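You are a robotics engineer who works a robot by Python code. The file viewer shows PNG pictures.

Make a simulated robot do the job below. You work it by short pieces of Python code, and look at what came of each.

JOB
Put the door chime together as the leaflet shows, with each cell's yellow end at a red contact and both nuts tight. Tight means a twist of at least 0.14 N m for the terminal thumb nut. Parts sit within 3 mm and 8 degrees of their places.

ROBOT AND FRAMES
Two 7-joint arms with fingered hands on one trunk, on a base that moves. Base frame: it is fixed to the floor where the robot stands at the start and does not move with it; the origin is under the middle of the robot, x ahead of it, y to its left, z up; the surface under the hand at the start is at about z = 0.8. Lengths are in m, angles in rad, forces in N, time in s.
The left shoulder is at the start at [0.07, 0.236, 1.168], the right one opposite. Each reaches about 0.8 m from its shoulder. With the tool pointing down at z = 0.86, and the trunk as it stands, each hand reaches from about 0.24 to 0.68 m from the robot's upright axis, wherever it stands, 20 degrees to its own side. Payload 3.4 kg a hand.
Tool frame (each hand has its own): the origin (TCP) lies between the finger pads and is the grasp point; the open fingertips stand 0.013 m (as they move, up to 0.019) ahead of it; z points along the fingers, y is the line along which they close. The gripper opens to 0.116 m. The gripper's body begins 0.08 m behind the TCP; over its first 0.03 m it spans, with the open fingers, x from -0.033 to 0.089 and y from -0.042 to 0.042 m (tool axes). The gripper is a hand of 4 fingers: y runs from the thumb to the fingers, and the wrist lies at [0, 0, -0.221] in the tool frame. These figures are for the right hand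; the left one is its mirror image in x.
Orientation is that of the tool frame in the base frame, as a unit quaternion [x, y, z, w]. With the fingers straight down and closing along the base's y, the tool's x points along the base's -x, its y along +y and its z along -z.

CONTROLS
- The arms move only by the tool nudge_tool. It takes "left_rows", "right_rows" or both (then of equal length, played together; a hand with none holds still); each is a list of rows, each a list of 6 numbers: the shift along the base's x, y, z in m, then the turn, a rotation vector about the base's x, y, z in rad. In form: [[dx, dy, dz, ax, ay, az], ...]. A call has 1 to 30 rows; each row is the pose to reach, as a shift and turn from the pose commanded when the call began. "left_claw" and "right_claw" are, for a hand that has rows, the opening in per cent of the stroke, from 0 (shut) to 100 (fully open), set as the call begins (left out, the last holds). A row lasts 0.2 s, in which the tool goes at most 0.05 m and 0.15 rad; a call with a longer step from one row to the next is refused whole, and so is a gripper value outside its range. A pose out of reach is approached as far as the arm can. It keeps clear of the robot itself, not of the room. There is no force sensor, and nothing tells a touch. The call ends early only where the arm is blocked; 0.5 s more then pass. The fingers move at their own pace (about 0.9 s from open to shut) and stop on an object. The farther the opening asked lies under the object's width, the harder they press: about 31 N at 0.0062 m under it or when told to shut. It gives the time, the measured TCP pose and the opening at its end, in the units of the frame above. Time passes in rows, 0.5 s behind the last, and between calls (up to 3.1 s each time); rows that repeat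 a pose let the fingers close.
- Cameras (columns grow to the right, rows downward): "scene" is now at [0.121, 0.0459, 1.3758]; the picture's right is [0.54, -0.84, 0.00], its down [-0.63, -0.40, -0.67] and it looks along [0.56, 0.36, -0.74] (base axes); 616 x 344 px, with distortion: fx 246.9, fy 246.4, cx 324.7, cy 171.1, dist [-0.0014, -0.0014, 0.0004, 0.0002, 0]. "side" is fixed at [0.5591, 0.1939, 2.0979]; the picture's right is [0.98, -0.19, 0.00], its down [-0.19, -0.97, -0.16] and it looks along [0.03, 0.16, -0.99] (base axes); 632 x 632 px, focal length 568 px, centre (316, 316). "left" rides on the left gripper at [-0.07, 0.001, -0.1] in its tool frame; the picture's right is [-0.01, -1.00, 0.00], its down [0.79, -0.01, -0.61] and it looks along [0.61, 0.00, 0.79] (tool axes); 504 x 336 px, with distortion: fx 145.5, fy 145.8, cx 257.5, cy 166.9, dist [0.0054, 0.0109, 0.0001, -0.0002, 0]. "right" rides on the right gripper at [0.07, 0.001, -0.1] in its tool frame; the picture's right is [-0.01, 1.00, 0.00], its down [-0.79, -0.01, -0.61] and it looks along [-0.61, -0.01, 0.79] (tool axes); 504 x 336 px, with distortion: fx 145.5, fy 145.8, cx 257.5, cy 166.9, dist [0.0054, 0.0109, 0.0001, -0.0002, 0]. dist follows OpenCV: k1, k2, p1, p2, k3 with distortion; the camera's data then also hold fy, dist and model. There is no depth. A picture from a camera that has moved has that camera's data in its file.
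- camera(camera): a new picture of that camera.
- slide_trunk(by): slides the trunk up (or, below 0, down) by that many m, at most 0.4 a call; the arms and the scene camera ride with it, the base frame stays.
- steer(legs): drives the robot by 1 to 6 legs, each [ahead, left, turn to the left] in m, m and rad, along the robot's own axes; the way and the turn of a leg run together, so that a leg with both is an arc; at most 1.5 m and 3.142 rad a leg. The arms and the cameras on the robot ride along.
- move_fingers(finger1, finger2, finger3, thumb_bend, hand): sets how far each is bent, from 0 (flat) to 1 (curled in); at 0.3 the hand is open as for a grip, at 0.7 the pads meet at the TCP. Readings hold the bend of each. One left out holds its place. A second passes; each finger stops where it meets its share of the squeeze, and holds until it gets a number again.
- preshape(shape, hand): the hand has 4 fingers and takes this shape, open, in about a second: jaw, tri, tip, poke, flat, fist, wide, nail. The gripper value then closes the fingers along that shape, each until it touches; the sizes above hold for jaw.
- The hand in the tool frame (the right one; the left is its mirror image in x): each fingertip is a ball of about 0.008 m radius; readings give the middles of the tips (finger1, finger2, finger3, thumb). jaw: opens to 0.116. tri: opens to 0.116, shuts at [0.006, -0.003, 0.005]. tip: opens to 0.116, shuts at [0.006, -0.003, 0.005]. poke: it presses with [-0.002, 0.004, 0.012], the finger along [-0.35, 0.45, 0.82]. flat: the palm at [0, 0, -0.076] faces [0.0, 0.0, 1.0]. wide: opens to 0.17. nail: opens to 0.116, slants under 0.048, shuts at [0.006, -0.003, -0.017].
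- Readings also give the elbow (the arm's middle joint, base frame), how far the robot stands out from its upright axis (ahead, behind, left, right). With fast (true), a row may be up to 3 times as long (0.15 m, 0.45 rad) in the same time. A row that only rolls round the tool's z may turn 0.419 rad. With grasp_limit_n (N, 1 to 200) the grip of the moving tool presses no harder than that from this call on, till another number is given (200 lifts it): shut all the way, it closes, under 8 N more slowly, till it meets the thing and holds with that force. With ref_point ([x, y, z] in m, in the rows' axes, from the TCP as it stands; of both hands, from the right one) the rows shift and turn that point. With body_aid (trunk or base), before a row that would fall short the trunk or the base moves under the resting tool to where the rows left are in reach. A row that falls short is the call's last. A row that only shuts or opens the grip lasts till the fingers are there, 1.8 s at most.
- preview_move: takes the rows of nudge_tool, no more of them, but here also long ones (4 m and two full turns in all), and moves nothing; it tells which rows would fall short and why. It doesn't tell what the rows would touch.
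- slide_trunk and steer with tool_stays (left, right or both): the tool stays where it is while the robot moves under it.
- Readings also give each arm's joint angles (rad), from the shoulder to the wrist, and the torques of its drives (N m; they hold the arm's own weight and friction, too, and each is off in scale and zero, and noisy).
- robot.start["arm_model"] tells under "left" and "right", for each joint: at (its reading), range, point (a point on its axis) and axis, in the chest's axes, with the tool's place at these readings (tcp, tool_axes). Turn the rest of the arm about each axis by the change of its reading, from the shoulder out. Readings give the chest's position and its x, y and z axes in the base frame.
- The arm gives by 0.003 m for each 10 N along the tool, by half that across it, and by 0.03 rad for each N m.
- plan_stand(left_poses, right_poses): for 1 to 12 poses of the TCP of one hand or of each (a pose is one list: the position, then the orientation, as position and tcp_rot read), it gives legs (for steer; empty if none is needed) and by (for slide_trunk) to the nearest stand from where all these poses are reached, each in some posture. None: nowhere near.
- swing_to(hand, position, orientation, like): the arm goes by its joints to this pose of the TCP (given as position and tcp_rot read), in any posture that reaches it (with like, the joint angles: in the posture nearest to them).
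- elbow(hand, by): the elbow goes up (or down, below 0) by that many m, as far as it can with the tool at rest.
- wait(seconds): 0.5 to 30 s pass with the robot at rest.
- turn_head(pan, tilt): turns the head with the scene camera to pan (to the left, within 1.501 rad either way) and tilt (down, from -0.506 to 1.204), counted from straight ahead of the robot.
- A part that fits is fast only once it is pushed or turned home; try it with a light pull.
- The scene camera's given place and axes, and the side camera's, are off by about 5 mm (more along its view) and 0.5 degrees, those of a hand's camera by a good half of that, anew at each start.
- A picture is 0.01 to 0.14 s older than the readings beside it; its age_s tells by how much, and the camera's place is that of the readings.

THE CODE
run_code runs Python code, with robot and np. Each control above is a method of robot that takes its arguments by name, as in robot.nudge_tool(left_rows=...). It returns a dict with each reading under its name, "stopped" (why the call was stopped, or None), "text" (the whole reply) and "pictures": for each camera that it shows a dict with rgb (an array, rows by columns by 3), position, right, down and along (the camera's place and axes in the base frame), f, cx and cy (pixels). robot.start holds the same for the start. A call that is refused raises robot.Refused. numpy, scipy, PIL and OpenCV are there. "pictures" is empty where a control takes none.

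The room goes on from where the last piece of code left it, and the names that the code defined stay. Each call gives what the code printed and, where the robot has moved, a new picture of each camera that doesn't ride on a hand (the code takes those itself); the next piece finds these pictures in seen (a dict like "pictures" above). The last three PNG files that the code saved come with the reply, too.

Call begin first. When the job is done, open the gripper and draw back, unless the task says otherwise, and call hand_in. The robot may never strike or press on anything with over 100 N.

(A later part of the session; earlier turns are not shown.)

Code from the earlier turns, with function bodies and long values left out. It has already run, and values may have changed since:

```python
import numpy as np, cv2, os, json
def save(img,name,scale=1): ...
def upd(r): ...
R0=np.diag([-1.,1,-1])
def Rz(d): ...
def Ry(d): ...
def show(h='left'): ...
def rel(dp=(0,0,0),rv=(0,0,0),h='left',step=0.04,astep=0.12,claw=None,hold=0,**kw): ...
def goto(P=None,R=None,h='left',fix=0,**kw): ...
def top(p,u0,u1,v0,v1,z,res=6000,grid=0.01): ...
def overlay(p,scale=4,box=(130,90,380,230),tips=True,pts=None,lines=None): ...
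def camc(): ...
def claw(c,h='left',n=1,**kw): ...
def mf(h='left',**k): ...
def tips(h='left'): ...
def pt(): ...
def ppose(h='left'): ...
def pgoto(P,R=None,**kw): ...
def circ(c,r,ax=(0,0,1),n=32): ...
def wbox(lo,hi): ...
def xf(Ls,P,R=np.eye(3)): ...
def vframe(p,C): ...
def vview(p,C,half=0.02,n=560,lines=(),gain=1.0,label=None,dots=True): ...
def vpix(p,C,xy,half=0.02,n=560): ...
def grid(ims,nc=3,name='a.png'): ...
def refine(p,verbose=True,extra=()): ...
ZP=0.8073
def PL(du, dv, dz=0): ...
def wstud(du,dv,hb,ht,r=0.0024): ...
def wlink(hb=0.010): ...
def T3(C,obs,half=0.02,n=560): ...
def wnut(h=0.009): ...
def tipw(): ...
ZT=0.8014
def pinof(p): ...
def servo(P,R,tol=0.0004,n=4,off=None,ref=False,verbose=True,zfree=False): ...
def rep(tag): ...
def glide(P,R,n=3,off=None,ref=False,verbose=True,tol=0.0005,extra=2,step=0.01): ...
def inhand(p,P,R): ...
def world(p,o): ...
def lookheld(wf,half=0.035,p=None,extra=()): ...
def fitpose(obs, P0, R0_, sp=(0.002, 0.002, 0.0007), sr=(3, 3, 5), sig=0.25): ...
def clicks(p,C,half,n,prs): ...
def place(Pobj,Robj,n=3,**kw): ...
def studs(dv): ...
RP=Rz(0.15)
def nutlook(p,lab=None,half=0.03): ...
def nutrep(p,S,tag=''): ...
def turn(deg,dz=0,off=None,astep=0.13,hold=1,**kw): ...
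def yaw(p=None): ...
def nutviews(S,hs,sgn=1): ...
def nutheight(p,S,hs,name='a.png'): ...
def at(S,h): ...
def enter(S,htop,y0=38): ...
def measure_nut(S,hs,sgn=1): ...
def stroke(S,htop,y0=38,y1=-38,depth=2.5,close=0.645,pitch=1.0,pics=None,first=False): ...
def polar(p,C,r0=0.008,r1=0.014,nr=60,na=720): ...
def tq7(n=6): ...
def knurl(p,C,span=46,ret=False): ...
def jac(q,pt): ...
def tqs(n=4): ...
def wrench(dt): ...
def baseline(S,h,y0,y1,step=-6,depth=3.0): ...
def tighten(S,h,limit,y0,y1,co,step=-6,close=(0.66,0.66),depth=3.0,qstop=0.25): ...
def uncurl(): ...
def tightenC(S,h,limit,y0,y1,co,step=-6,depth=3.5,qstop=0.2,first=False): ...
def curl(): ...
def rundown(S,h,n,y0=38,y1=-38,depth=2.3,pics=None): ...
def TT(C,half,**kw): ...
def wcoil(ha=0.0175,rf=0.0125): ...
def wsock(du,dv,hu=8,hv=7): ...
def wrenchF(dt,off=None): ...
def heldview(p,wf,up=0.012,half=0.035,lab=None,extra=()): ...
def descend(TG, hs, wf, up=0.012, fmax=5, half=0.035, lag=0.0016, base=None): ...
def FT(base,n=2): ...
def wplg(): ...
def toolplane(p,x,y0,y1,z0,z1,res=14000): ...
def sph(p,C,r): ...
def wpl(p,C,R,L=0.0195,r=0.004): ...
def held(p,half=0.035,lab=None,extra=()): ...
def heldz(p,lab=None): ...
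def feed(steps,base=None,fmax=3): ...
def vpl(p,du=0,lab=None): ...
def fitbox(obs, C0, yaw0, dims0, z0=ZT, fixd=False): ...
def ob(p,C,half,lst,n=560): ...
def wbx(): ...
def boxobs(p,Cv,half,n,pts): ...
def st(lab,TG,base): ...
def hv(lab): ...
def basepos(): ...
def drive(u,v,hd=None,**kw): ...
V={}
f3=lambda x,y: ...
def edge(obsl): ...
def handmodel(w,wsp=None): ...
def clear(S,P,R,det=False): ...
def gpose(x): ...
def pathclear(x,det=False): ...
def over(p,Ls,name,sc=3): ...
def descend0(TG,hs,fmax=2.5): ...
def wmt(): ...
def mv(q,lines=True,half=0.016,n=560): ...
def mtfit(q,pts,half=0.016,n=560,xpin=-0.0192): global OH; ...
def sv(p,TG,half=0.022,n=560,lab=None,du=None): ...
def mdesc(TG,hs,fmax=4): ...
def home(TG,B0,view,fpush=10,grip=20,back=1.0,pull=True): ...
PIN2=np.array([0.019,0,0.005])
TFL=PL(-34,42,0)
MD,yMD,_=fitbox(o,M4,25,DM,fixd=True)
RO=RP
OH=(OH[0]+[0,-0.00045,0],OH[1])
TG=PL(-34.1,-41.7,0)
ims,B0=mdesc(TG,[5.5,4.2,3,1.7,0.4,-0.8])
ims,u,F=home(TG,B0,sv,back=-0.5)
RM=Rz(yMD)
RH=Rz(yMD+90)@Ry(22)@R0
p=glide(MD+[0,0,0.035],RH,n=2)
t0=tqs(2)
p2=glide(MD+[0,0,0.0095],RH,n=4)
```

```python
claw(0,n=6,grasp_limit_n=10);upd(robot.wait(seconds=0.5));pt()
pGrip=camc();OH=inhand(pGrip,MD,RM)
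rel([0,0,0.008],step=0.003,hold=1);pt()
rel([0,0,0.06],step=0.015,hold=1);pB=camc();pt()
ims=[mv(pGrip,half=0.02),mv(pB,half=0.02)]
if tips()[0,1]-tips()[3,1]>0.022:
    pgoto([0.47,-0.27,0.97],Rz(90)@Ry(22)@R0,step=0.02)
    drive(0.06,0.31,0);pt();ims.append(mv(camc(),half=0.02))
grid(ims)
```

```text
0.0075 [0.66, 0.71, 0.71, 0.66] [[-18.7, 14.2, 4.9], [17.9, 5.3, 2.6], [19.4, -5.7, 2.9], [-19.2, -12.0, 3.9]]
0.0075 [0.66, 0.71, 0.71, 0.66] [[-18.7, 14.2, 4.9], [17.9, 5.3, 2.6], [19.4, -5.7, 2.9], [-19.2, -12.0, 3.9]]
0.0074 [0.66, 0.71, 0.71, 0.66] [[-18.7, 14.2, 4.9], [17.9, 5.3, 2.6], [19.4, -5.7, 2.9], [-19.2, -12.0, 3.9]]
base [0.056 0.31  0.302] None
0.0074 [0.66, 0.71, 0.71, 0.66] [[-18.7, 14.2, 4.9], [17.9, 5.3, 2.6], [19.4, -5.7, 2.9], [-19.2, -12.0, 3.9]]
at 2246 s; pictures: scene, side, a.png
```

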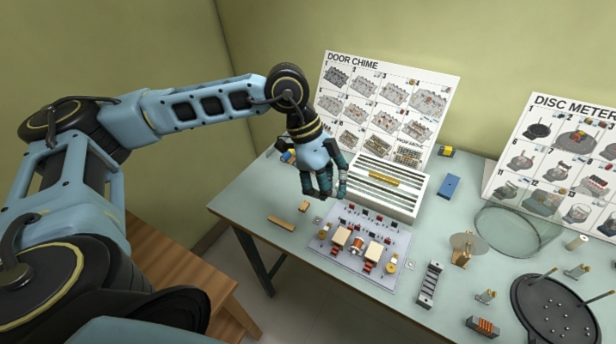

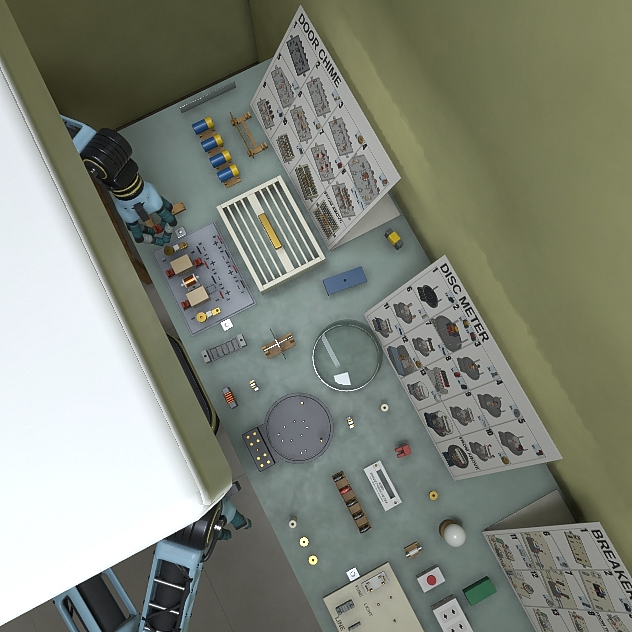

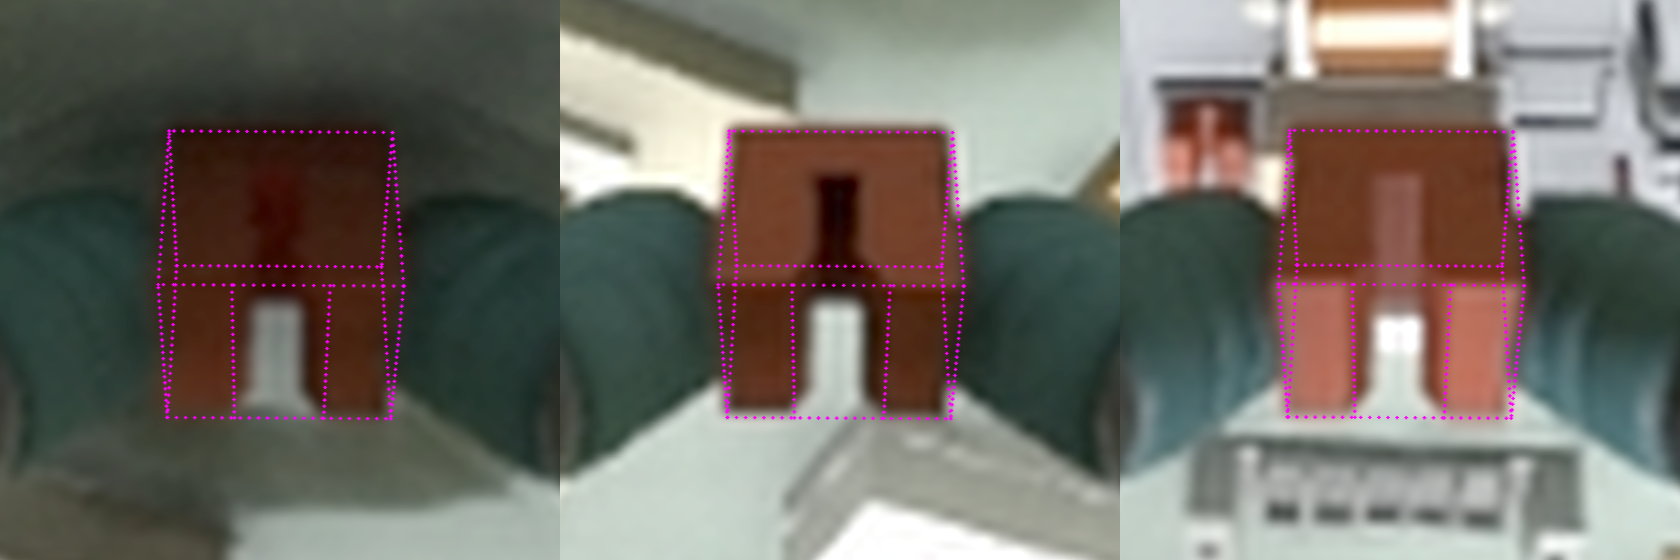

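```python
TG=np.array([0.50,0.71,ZT]);RO=Rz(0);Rt=RO@OH[1].T
goto(TG+[0,0,0.06]-Rt@OH[0],Rt,step=0.025)
p=place(TG+[0,0,0.005],RO,n=4,step=0.02)
p=descend0(TG,[5,2.5,1.2,0.2,-0.8,-1.6,-2.4],fmax=1.5)
claw(26,n=4);rel([0,0,0.035],step=0.008)
RH=RO@R0
goto(TG+[0,0,0.05]-RH@PIN2,RH,claw=24)
V['a']=glide(TG+[0,0,0.03],RH,n=2,off=PIN2)
V['b']=glide(TG+[0,0,0.0097],RH,n=3,off=PIN2)
grid([vview(V[k],TG+[0,0,0.008],0.025,n=700,lines=xf(wmt(),TG,RO),gain=1.4) for k in 'ab'],2)
```

```text
glide: meas-target [-0.62  0.36 -0.51] est [-0.25  0.14 -0.2 ] rot [ 0.16 -0.03  0.22] n 6
h 2.5 [-0.88 -0.26  2.91] [ 0.2 -0.1 -0.5]
h 1.2 [-0.5  -0.68  0.73] [ 0.1 -0.1 -0.2]
h 0.2 [-1.28  0.5  -0.41] [0.1 0.  0.1]
h -0.8 [-0.98  0.16 -0.78] [ 0.2 -0.1 -1.1]
h -1.6 [-1.    0.02 -0.88] [-0.2 -0.5 -1.2]
h -2.4 [-0.2  -0.37 -0.61] [ 0.3 -0.8 -3.9]
glide: meas-target [ 0.29 -0.5  -0.11] est [ 0.12 -0.2  -0.05] rot [ 0.04 -0.03  0.29] n 4
glide: meas-target [-0.17  0.43  0.42] est [-0.07  0.17  0.17] rot [ 0.21  0.2  -0.2 ] n 3
at 2272 s; pictures: scene, side, a.png
```

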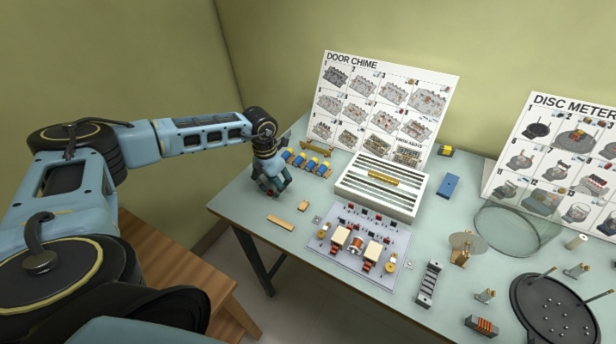

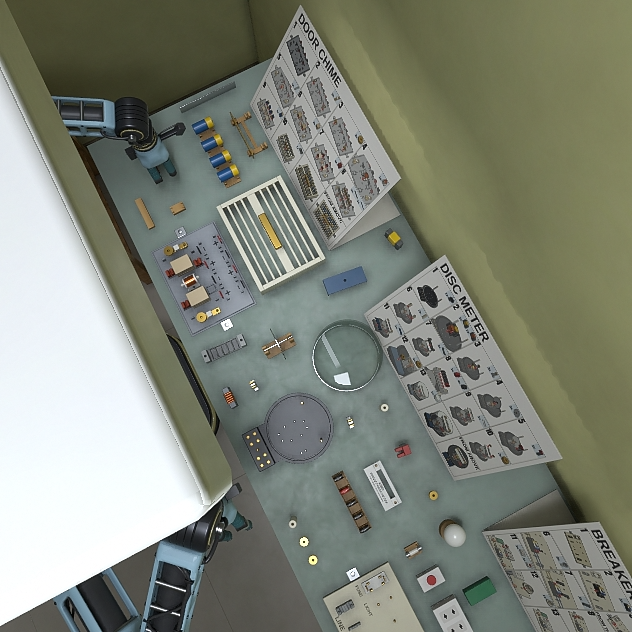

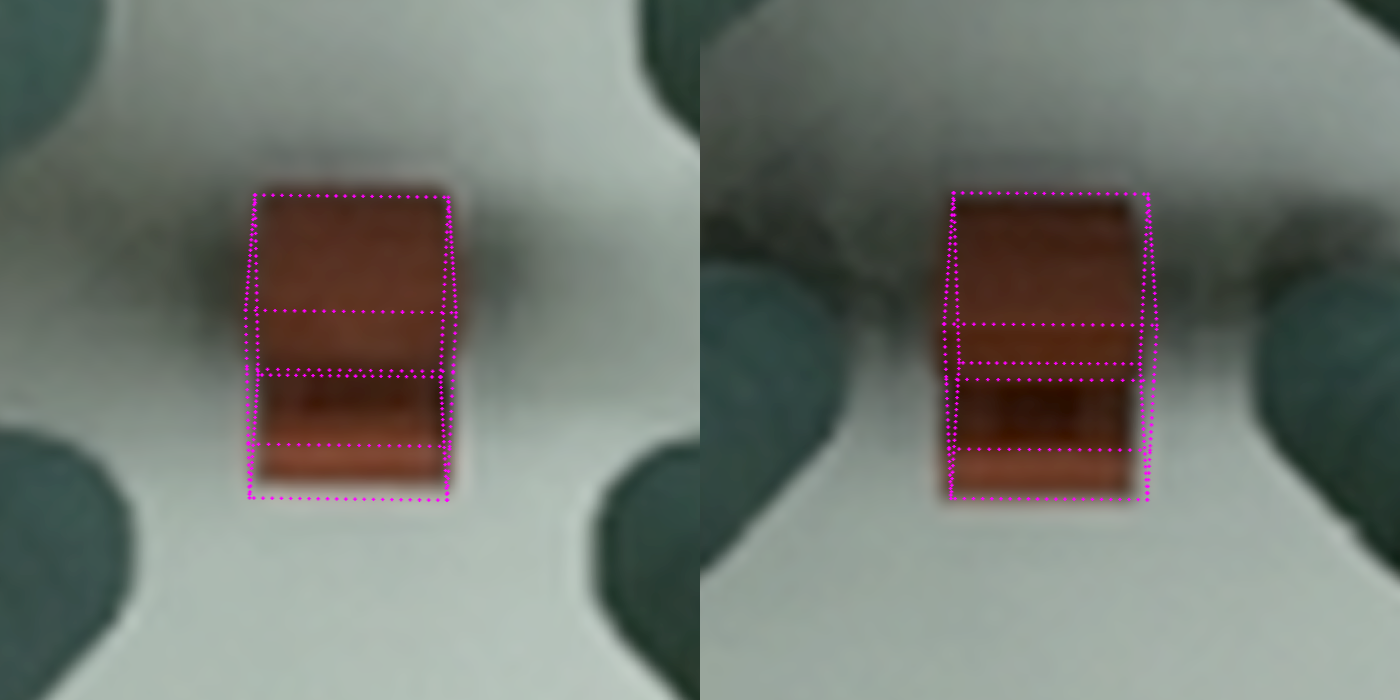

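```python
rel([0.0003,0.001,0.0],hold=1)
claw(0,n=6,grasp_limit_n=10);upd(robot.wait(seconds=0.5));pt()
pGrip=camc();OH=inhand(pGrip,TG+RO@[0.0003,0.0006,0],RO)
rel([0,0,0.008],step=0.003,hold=1);pt()
rel([0,0,0.04],step=0.015,hold=1);upd(robot.wait(seconds=3));pB=camc();pt()
grid([mv(pGrip),mv(pB),mv(pB,False)])
```

```text
0.0014 [0.71, 0.67, 0.67, 0.7] [[-18.8, 6.5, 3.4], [19.5, 12.0, 3.9], [19.5, -12.9, 4.0], [-17.5, -3.8, 4.1]]
0.0014 [0.71, 0.67, 0.67, 0.7] [[-18.8, 6.5, 3.4], [19.5, 12.0, 3.9], [19.5, -12.9, 4.0], [-17.5, -3.8, 4.1]]
0.0014 [0.71, 0.67, 0.67, 0.7] [[-18.8, 6.5, 3.4], [19.5, 12.0, 3.9], [19.5, -12.9, 4.0], [-17.5, -3.8, 4.1]]
at 2281 s; pictures: scene, side, a.png
```

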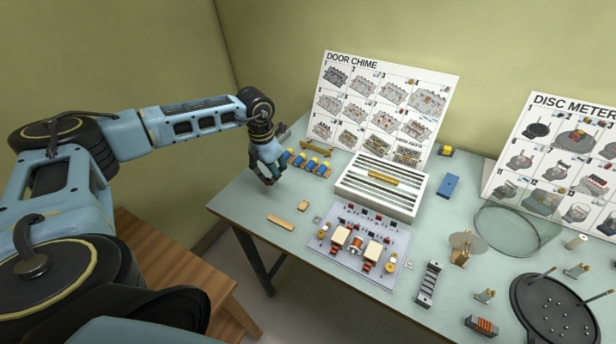

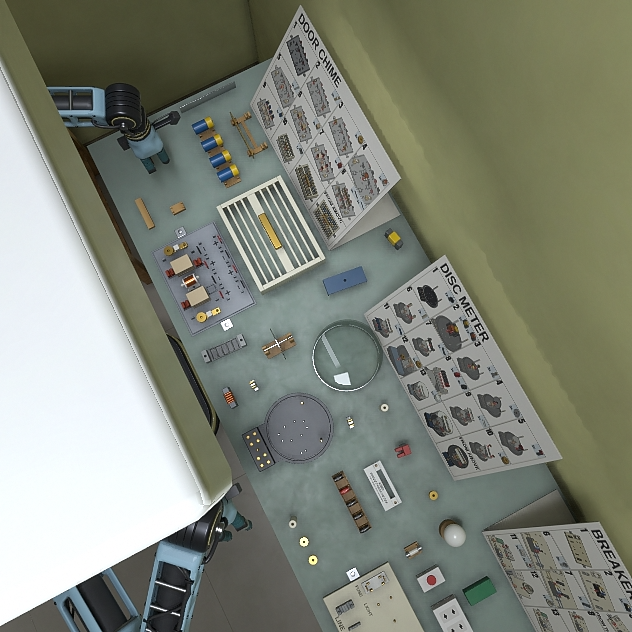

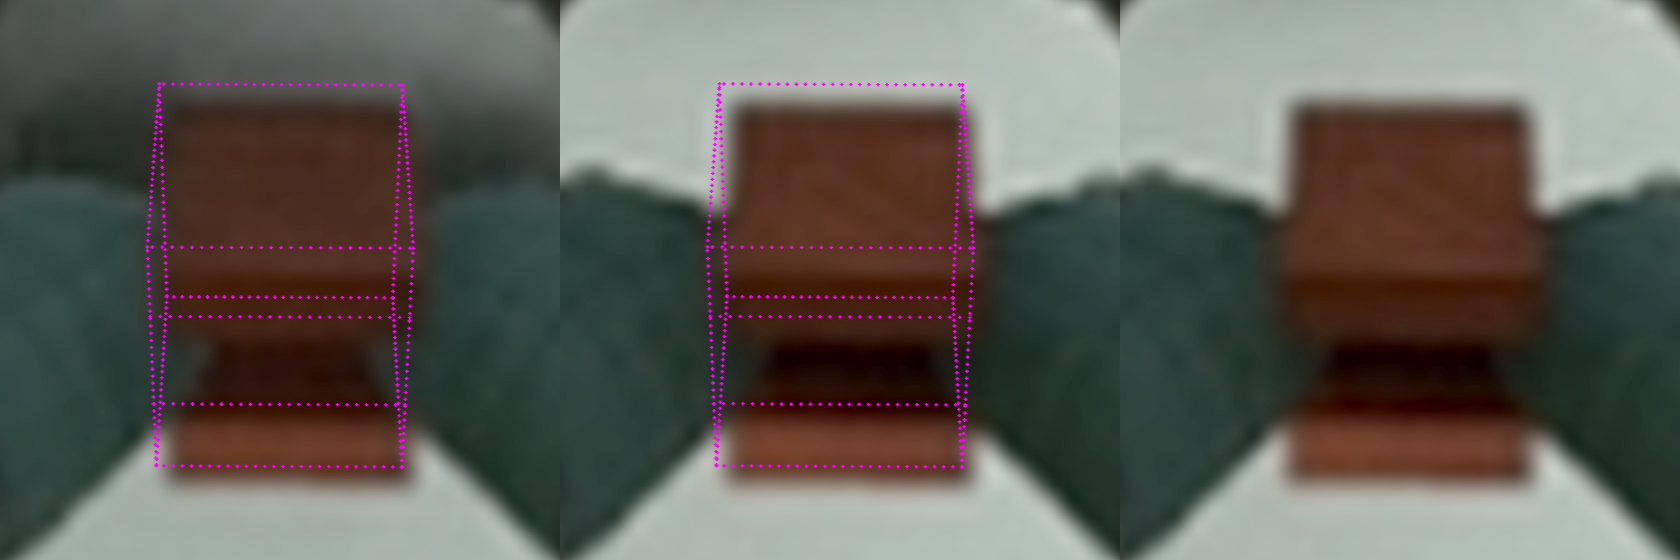

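```python
mtfit(pB,[(1290,102),(1530,102),(1278,272),(1545,272),(1285,486),(1535,487)],xpin=0.0195)
TG=PL(34.2,-35,0);RO=RP
Rt=RO@OH[1].T
goto(np.array([0.50,0.62,0.885])-Rt@OH[0],Rt,step=0.025)
goto(TG+[0.0,0.0,0.065]-Rt@OH[0],Rt,step=0.025);show()
p=place(TG+[0,0,0.03],RO,n=2,ref=True);p=refine(camc())
a=sv(p,TG,0.03)
p=place(TG+[0,0,0.012],RO,n=3,ref=True);p=refine(camc())
grid([a,sv(p,TG,0.03),mv(p)])
```

```text
d [-0.91 -0.57  0.54] rot [ 0.22 -0.84  0.09] res [-0.09  0.08  0.1   0.1   0.05 -0.04 -0.05 -0.02  0.16 -0.05 -0.17 -0.11] xpin -0.01 OH [19.31 -0.61 14.5 ]
left P [0.5119 0.3893 0.8865] rpy [-0.21  0.96 -0.16] w 0.0014 q [1.37, 0.534, -1.496, 1.721, -1.731, 1.571, -0.393] stop None
glide: meas-target [ 0.38  0.32 -0.06] est [ 0.15  0.13 -0.02] rot [-0.03  0.01 -0.1 ] n 2
refine 7 [ 0.06 -0.74  0.21] [ 0.02  0.01 -0.05]
glide: meas-target [-0.13  0.28 -0.66] est [-0.05  0.11 -0.27] rot [-0.07 -0.07 -0.06] n 3
refine 6 [ 0.63 -0.23  0.27] [ 0.03 -0.03 -0.01]
at 2289 s; pictures: scene, side, a.png
```

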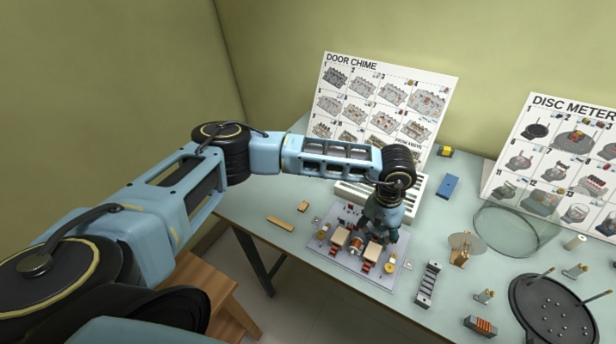

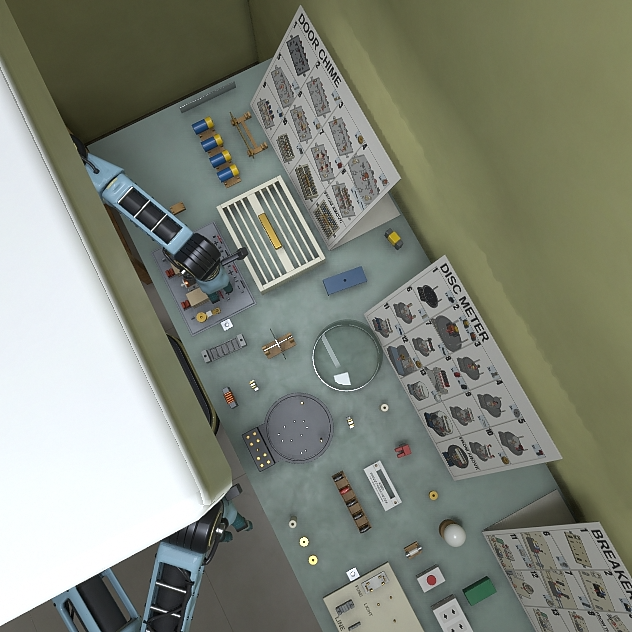

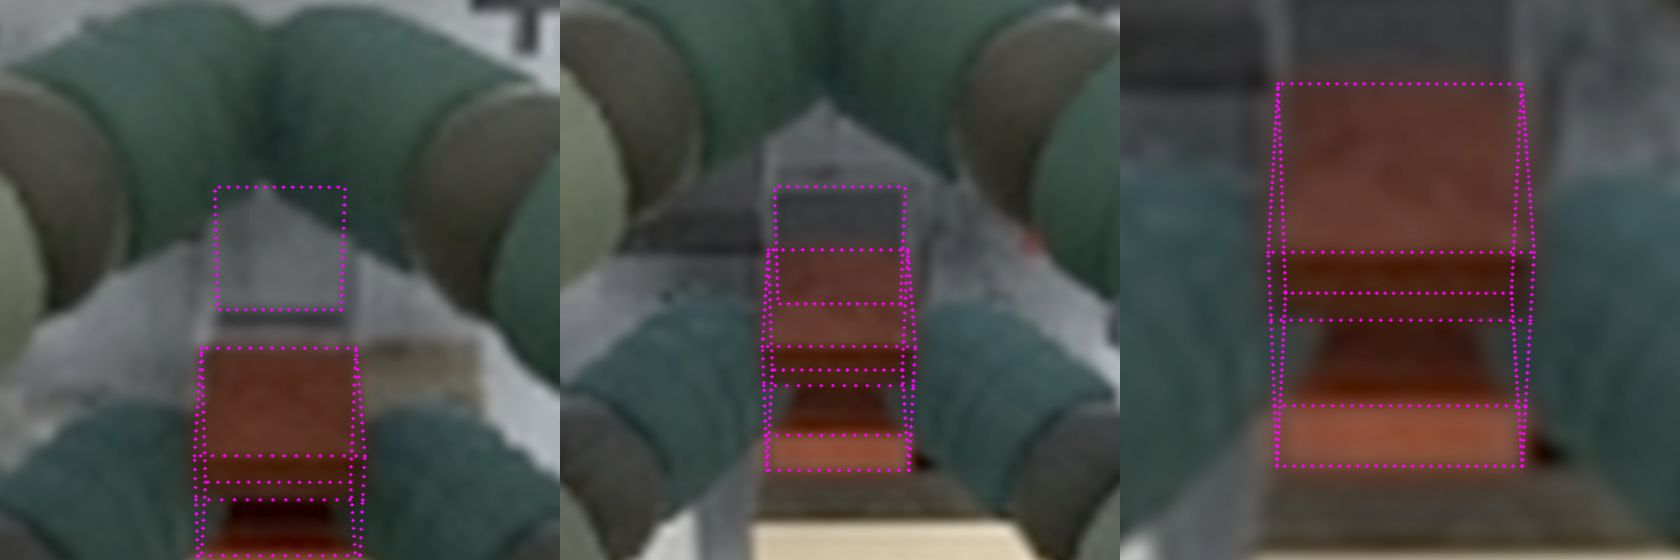

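```python
p=place(TG+[0,0,0.0055],RO,n=2,extra=4,tol=0.0004,ref=True)
ims,B0=mdesc(TG,[5.5,4.2,3,1.7,0.4,-0.8])
grid(ims)
```

```text
glide: meas-target [ 0.11 -0.11  0.44] est [ 0.05 -0.04  0.18] rot [-0.03 -0.01 -0.07] n 2
h 4.2 obj-target [-0.43  0.49  4.13] F [-0.2  0.1  0. ]
h 3.0 obj-target [0.09 0.27 2.86] F [-0.1 -0.2 -0.3]
h 1.7 obj-target [ 0.2  -0.01  2.17] F [ 0.2 -0.1 -0.4]
h 0.4 obj-target [-0.28 -0.29  0.53] F [ 0.1 -0.3 -0.2]
h -0.8 obj-target [-0.24 -0.41  0.18] F [-0.5 -0.6 -1. ]
at 2297 s; pictures: scene, side, a.png
```

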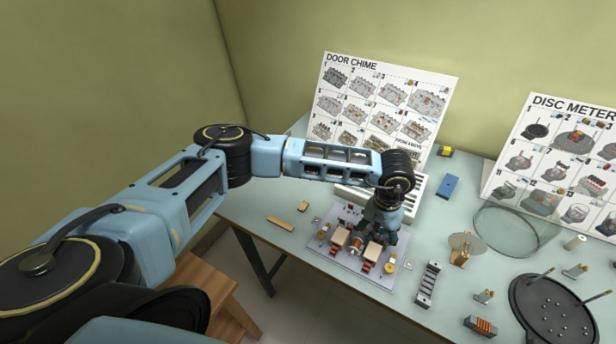

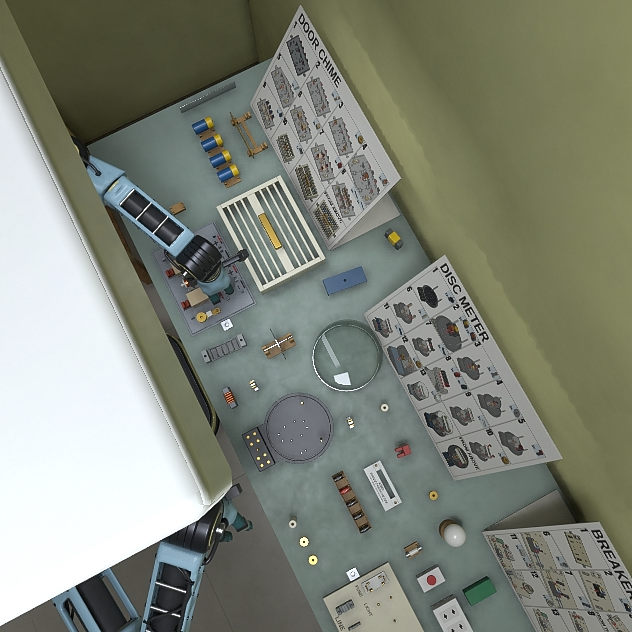

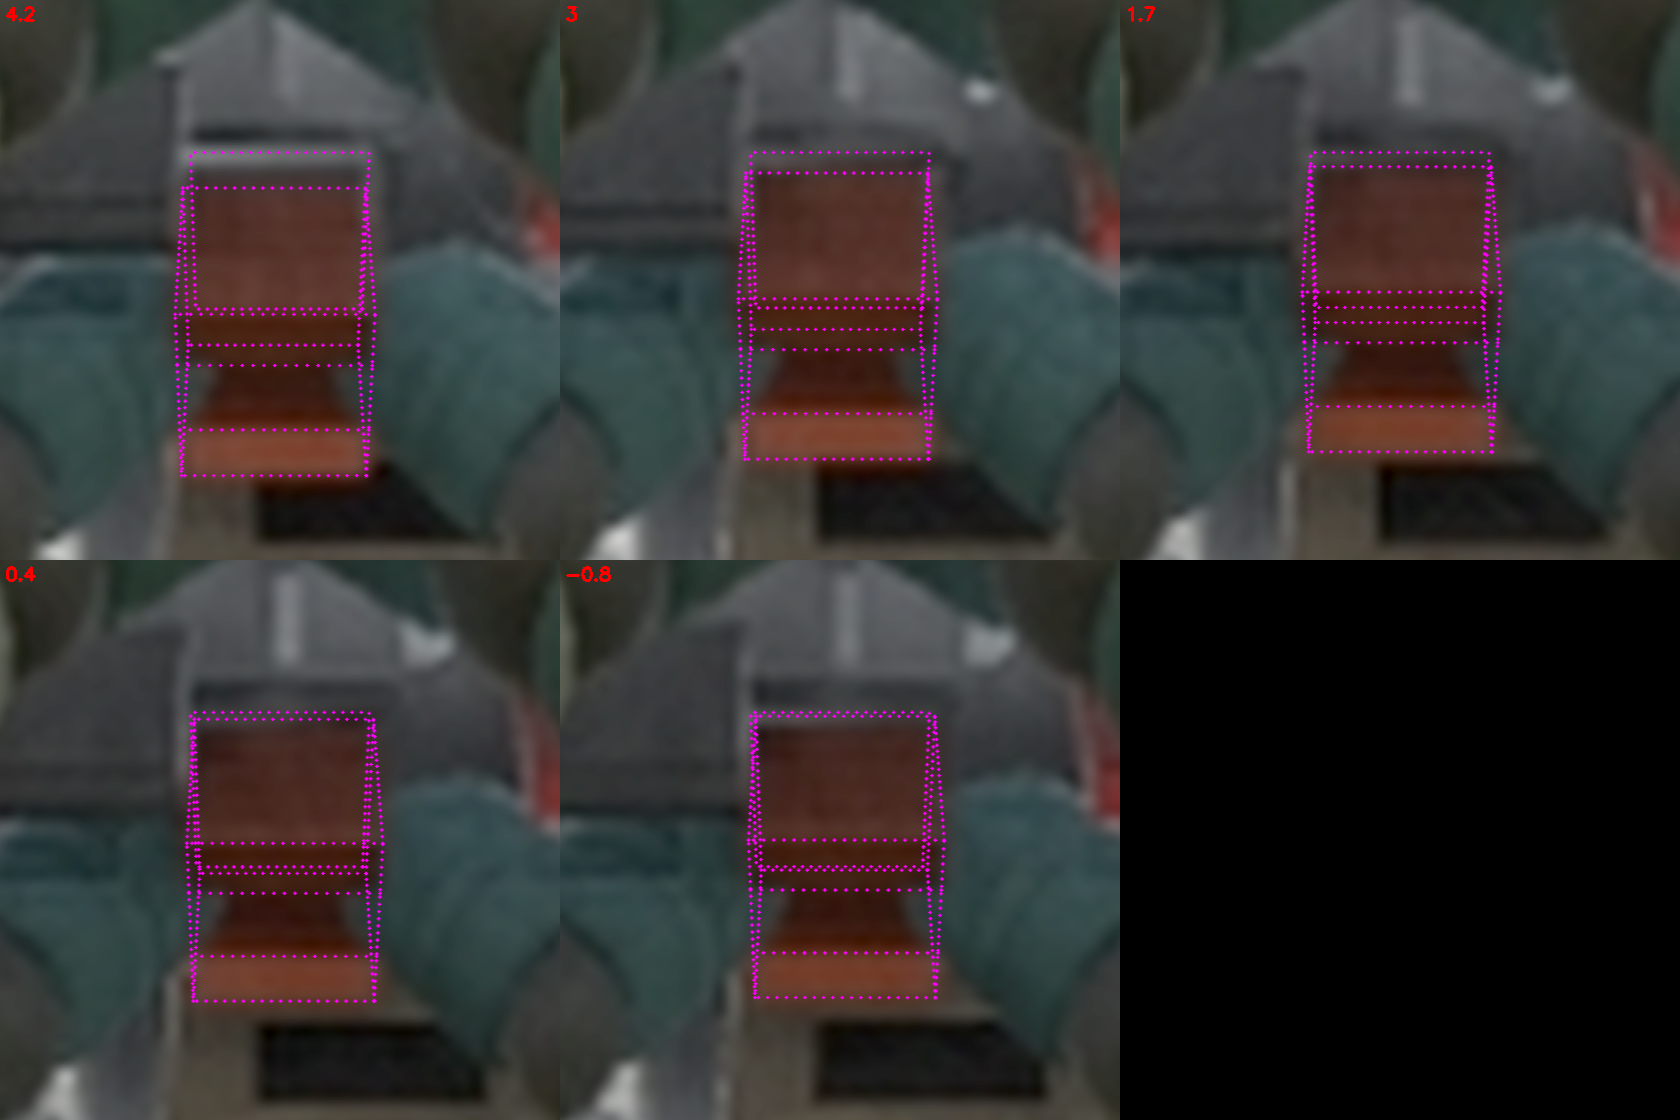

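```python
ims,u,F=home(TG,B0,sv,back=-0.5)
if F[2]>1.2:
    rel([0,0,-max(u,0.0008)],step=0.002,hold=1)
    claw(21,n=4);pt()
    rel([0,0,0.012],step=0.004);rel([0,0,0.05],step=0.015)
    pgoto([0.45,0.42,0.89],Ry(-5)@R0,hold=1,claw=100,grasp_limit_n=10);upd(robot.wait(seconds=1));p=refine(camc());V['top']=p
    save(top(p,0.40,0.53,0.31,0.53,ZP+0.015,res=6000),'b.png')
grid(ims)
```

```text
push0 obj-target [-0.31 -0.17 -0.26] F [ 1.2 -1.  -3.4] [[-18.8, 6.5, 3.4], [-17.5, -3.8, 4.1]]
push1 obj-target [-0.3  -0.09 -0.52] F [ 1.9 -1.  -5.7] [[-18.8, 6.5, 3.4], [-17.5, -3.8, 4.1]]
push2 obj-target [-0.31 -0.12 -0.75] F [ 2.1 -1.2 -8. ] [[-18.8, 6.5, 3.4], [-17.5, -3.8, 4.1]]
push3 obj-target [-0.21 -0.18 -0.85] F [  2.   -1.7 -10. ] [[-18.8, 6.5, 3.4], [-17.5, -3.8, 4.1]]
up obj-target [-0.34 -0.25 -0.37] F [-0.3 -1.2 -2. ] [[-18.8, 6.5, 3.4], [-17.5, -3.8, 4.1]]
pull0 obj-target [-0.17 -0.21 -0.2 ] F [ 0.8 -0.4 -2. ] [[-18.8, 6.5, 3.4], [-17.5, -3.8, 4.1]]
pull1 obj-target [-0.1  -0.17  0.06] F [1.6 0.3 1. ] [[-18.8, 6.5, 3.4], [-17.5, -3.8, 4.1]]
pull2 obj-target [-0.04 -0.19  0.21] F [1.7 0.5 2.2] [[-18.8, 6.5, 3.4], [-17.5, -3.8, 4.1]]
0.0251 [0.61, 0.61, 0.63, 0.61] [[-18.4, 20.9, 4.5], [19.3, 20.1, 5.1], [18.4, -18.5, 3.6], [-18.0, -19.4, 4.5]]
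refine 4 [ 0.21  0.07 -0.23] [ 0.01  0.   -0.07]
at 2315 s; pictures: scene, side, b.png, a.png
```

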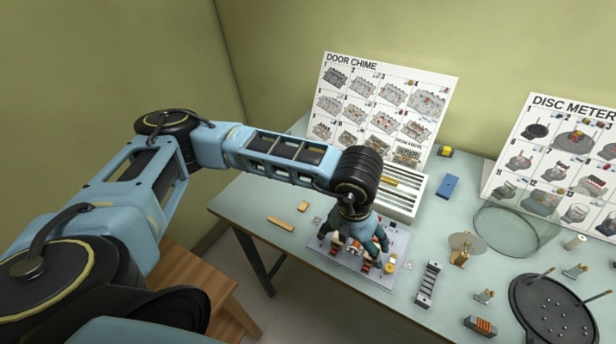

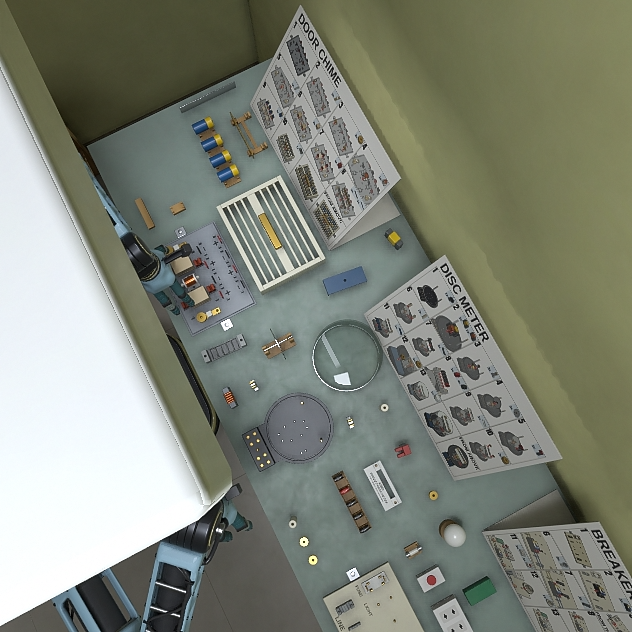

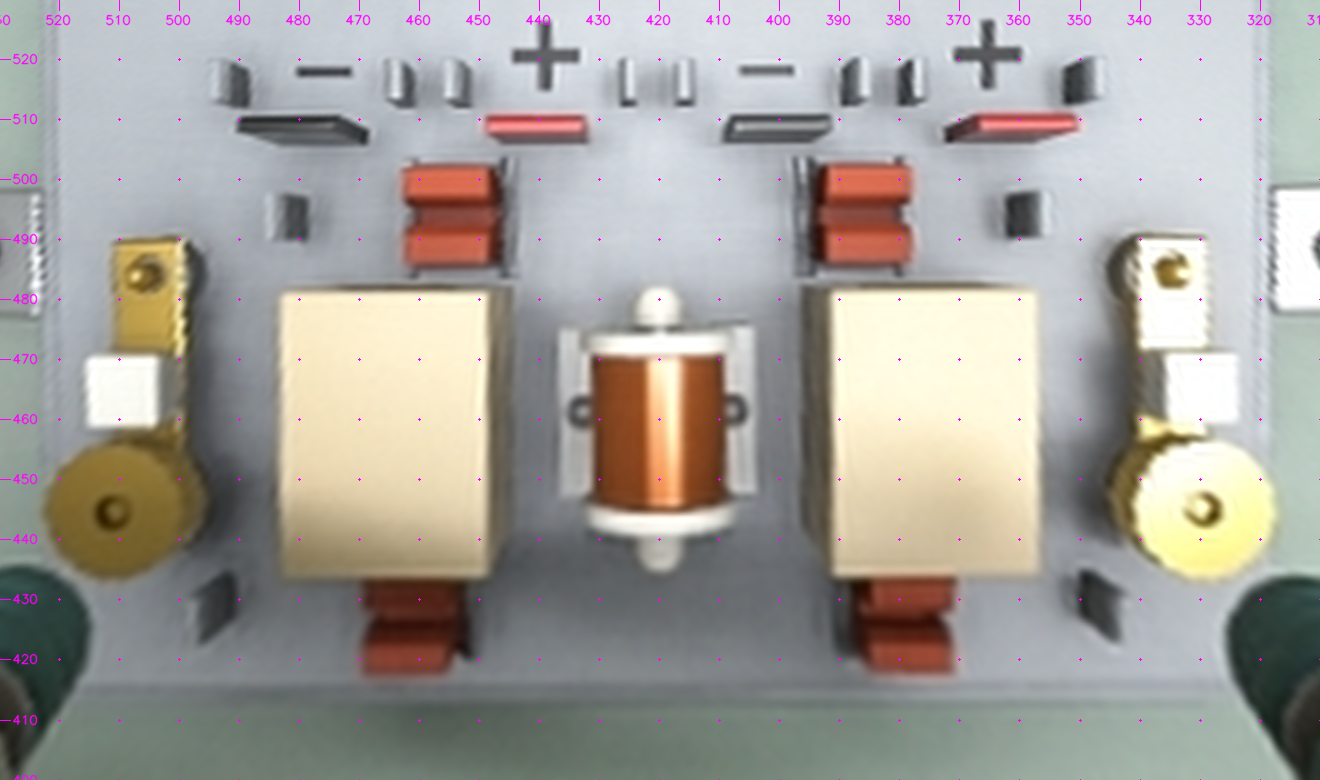

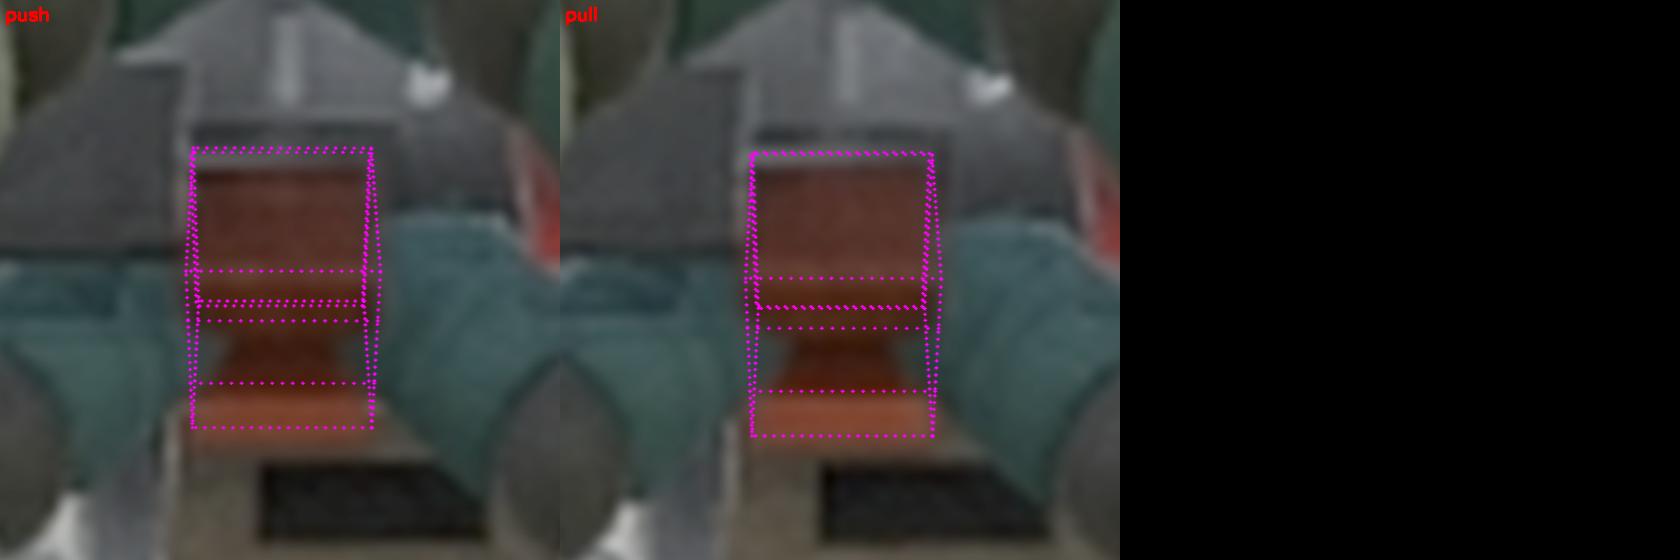

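```python
pgoto([0.47,0.52,0.97],R0,claw=30)
drive(0.16,0.34,0)
upd(robot.turn_head(pan=0.6,tilt=0.75))
pgoto([0.66,0.74,0.93],Ry(-20)@R0,hold=1,step=0.03);show();V['a']=camc()
pgoto([0.70,0.76,0.92],Rz(90)@Ry(15)@R0,hold=1,step=0.03);show();V['b']=camc()
pgoto([0.69,0.68,0.92],Rz(45)@R0,hold=1,step=0.03)
pgoto([0.69,0.70,0.92],Rz(0)@R0,hold=1,step=0.03);show();V['c']=camc()
for k in 'abc': save(V[k]['rgb'],k+'.png',3)
```

```text
base [0.163 0.339 0.36 ] None
left P [0.6386 0.7385 0.9281] rpy [  0.11 -19.93   0.09] w 0.0339 q [1.285, 1.494, -1.349, 1.955, -1.778, 1.21, -1.08] stop None
left P [0.7003 0.7426 0.9306] rpy [-0.17 14.8  89.78] w 0.0339 q [1.37, 1.019, -1.3, 1.121, -1.449, 1.59, 0.084] stop None
left P [0.6727 0.6998 0.9245] rpy [0.05 0.34 0.08] w 0.0339 q [1.401, 1.07, -1.396, 1.52, -1.653, 1.595, -1.134] stop None
at 2330 s; pictures: scene, side, a.png, b.png, c.png
```

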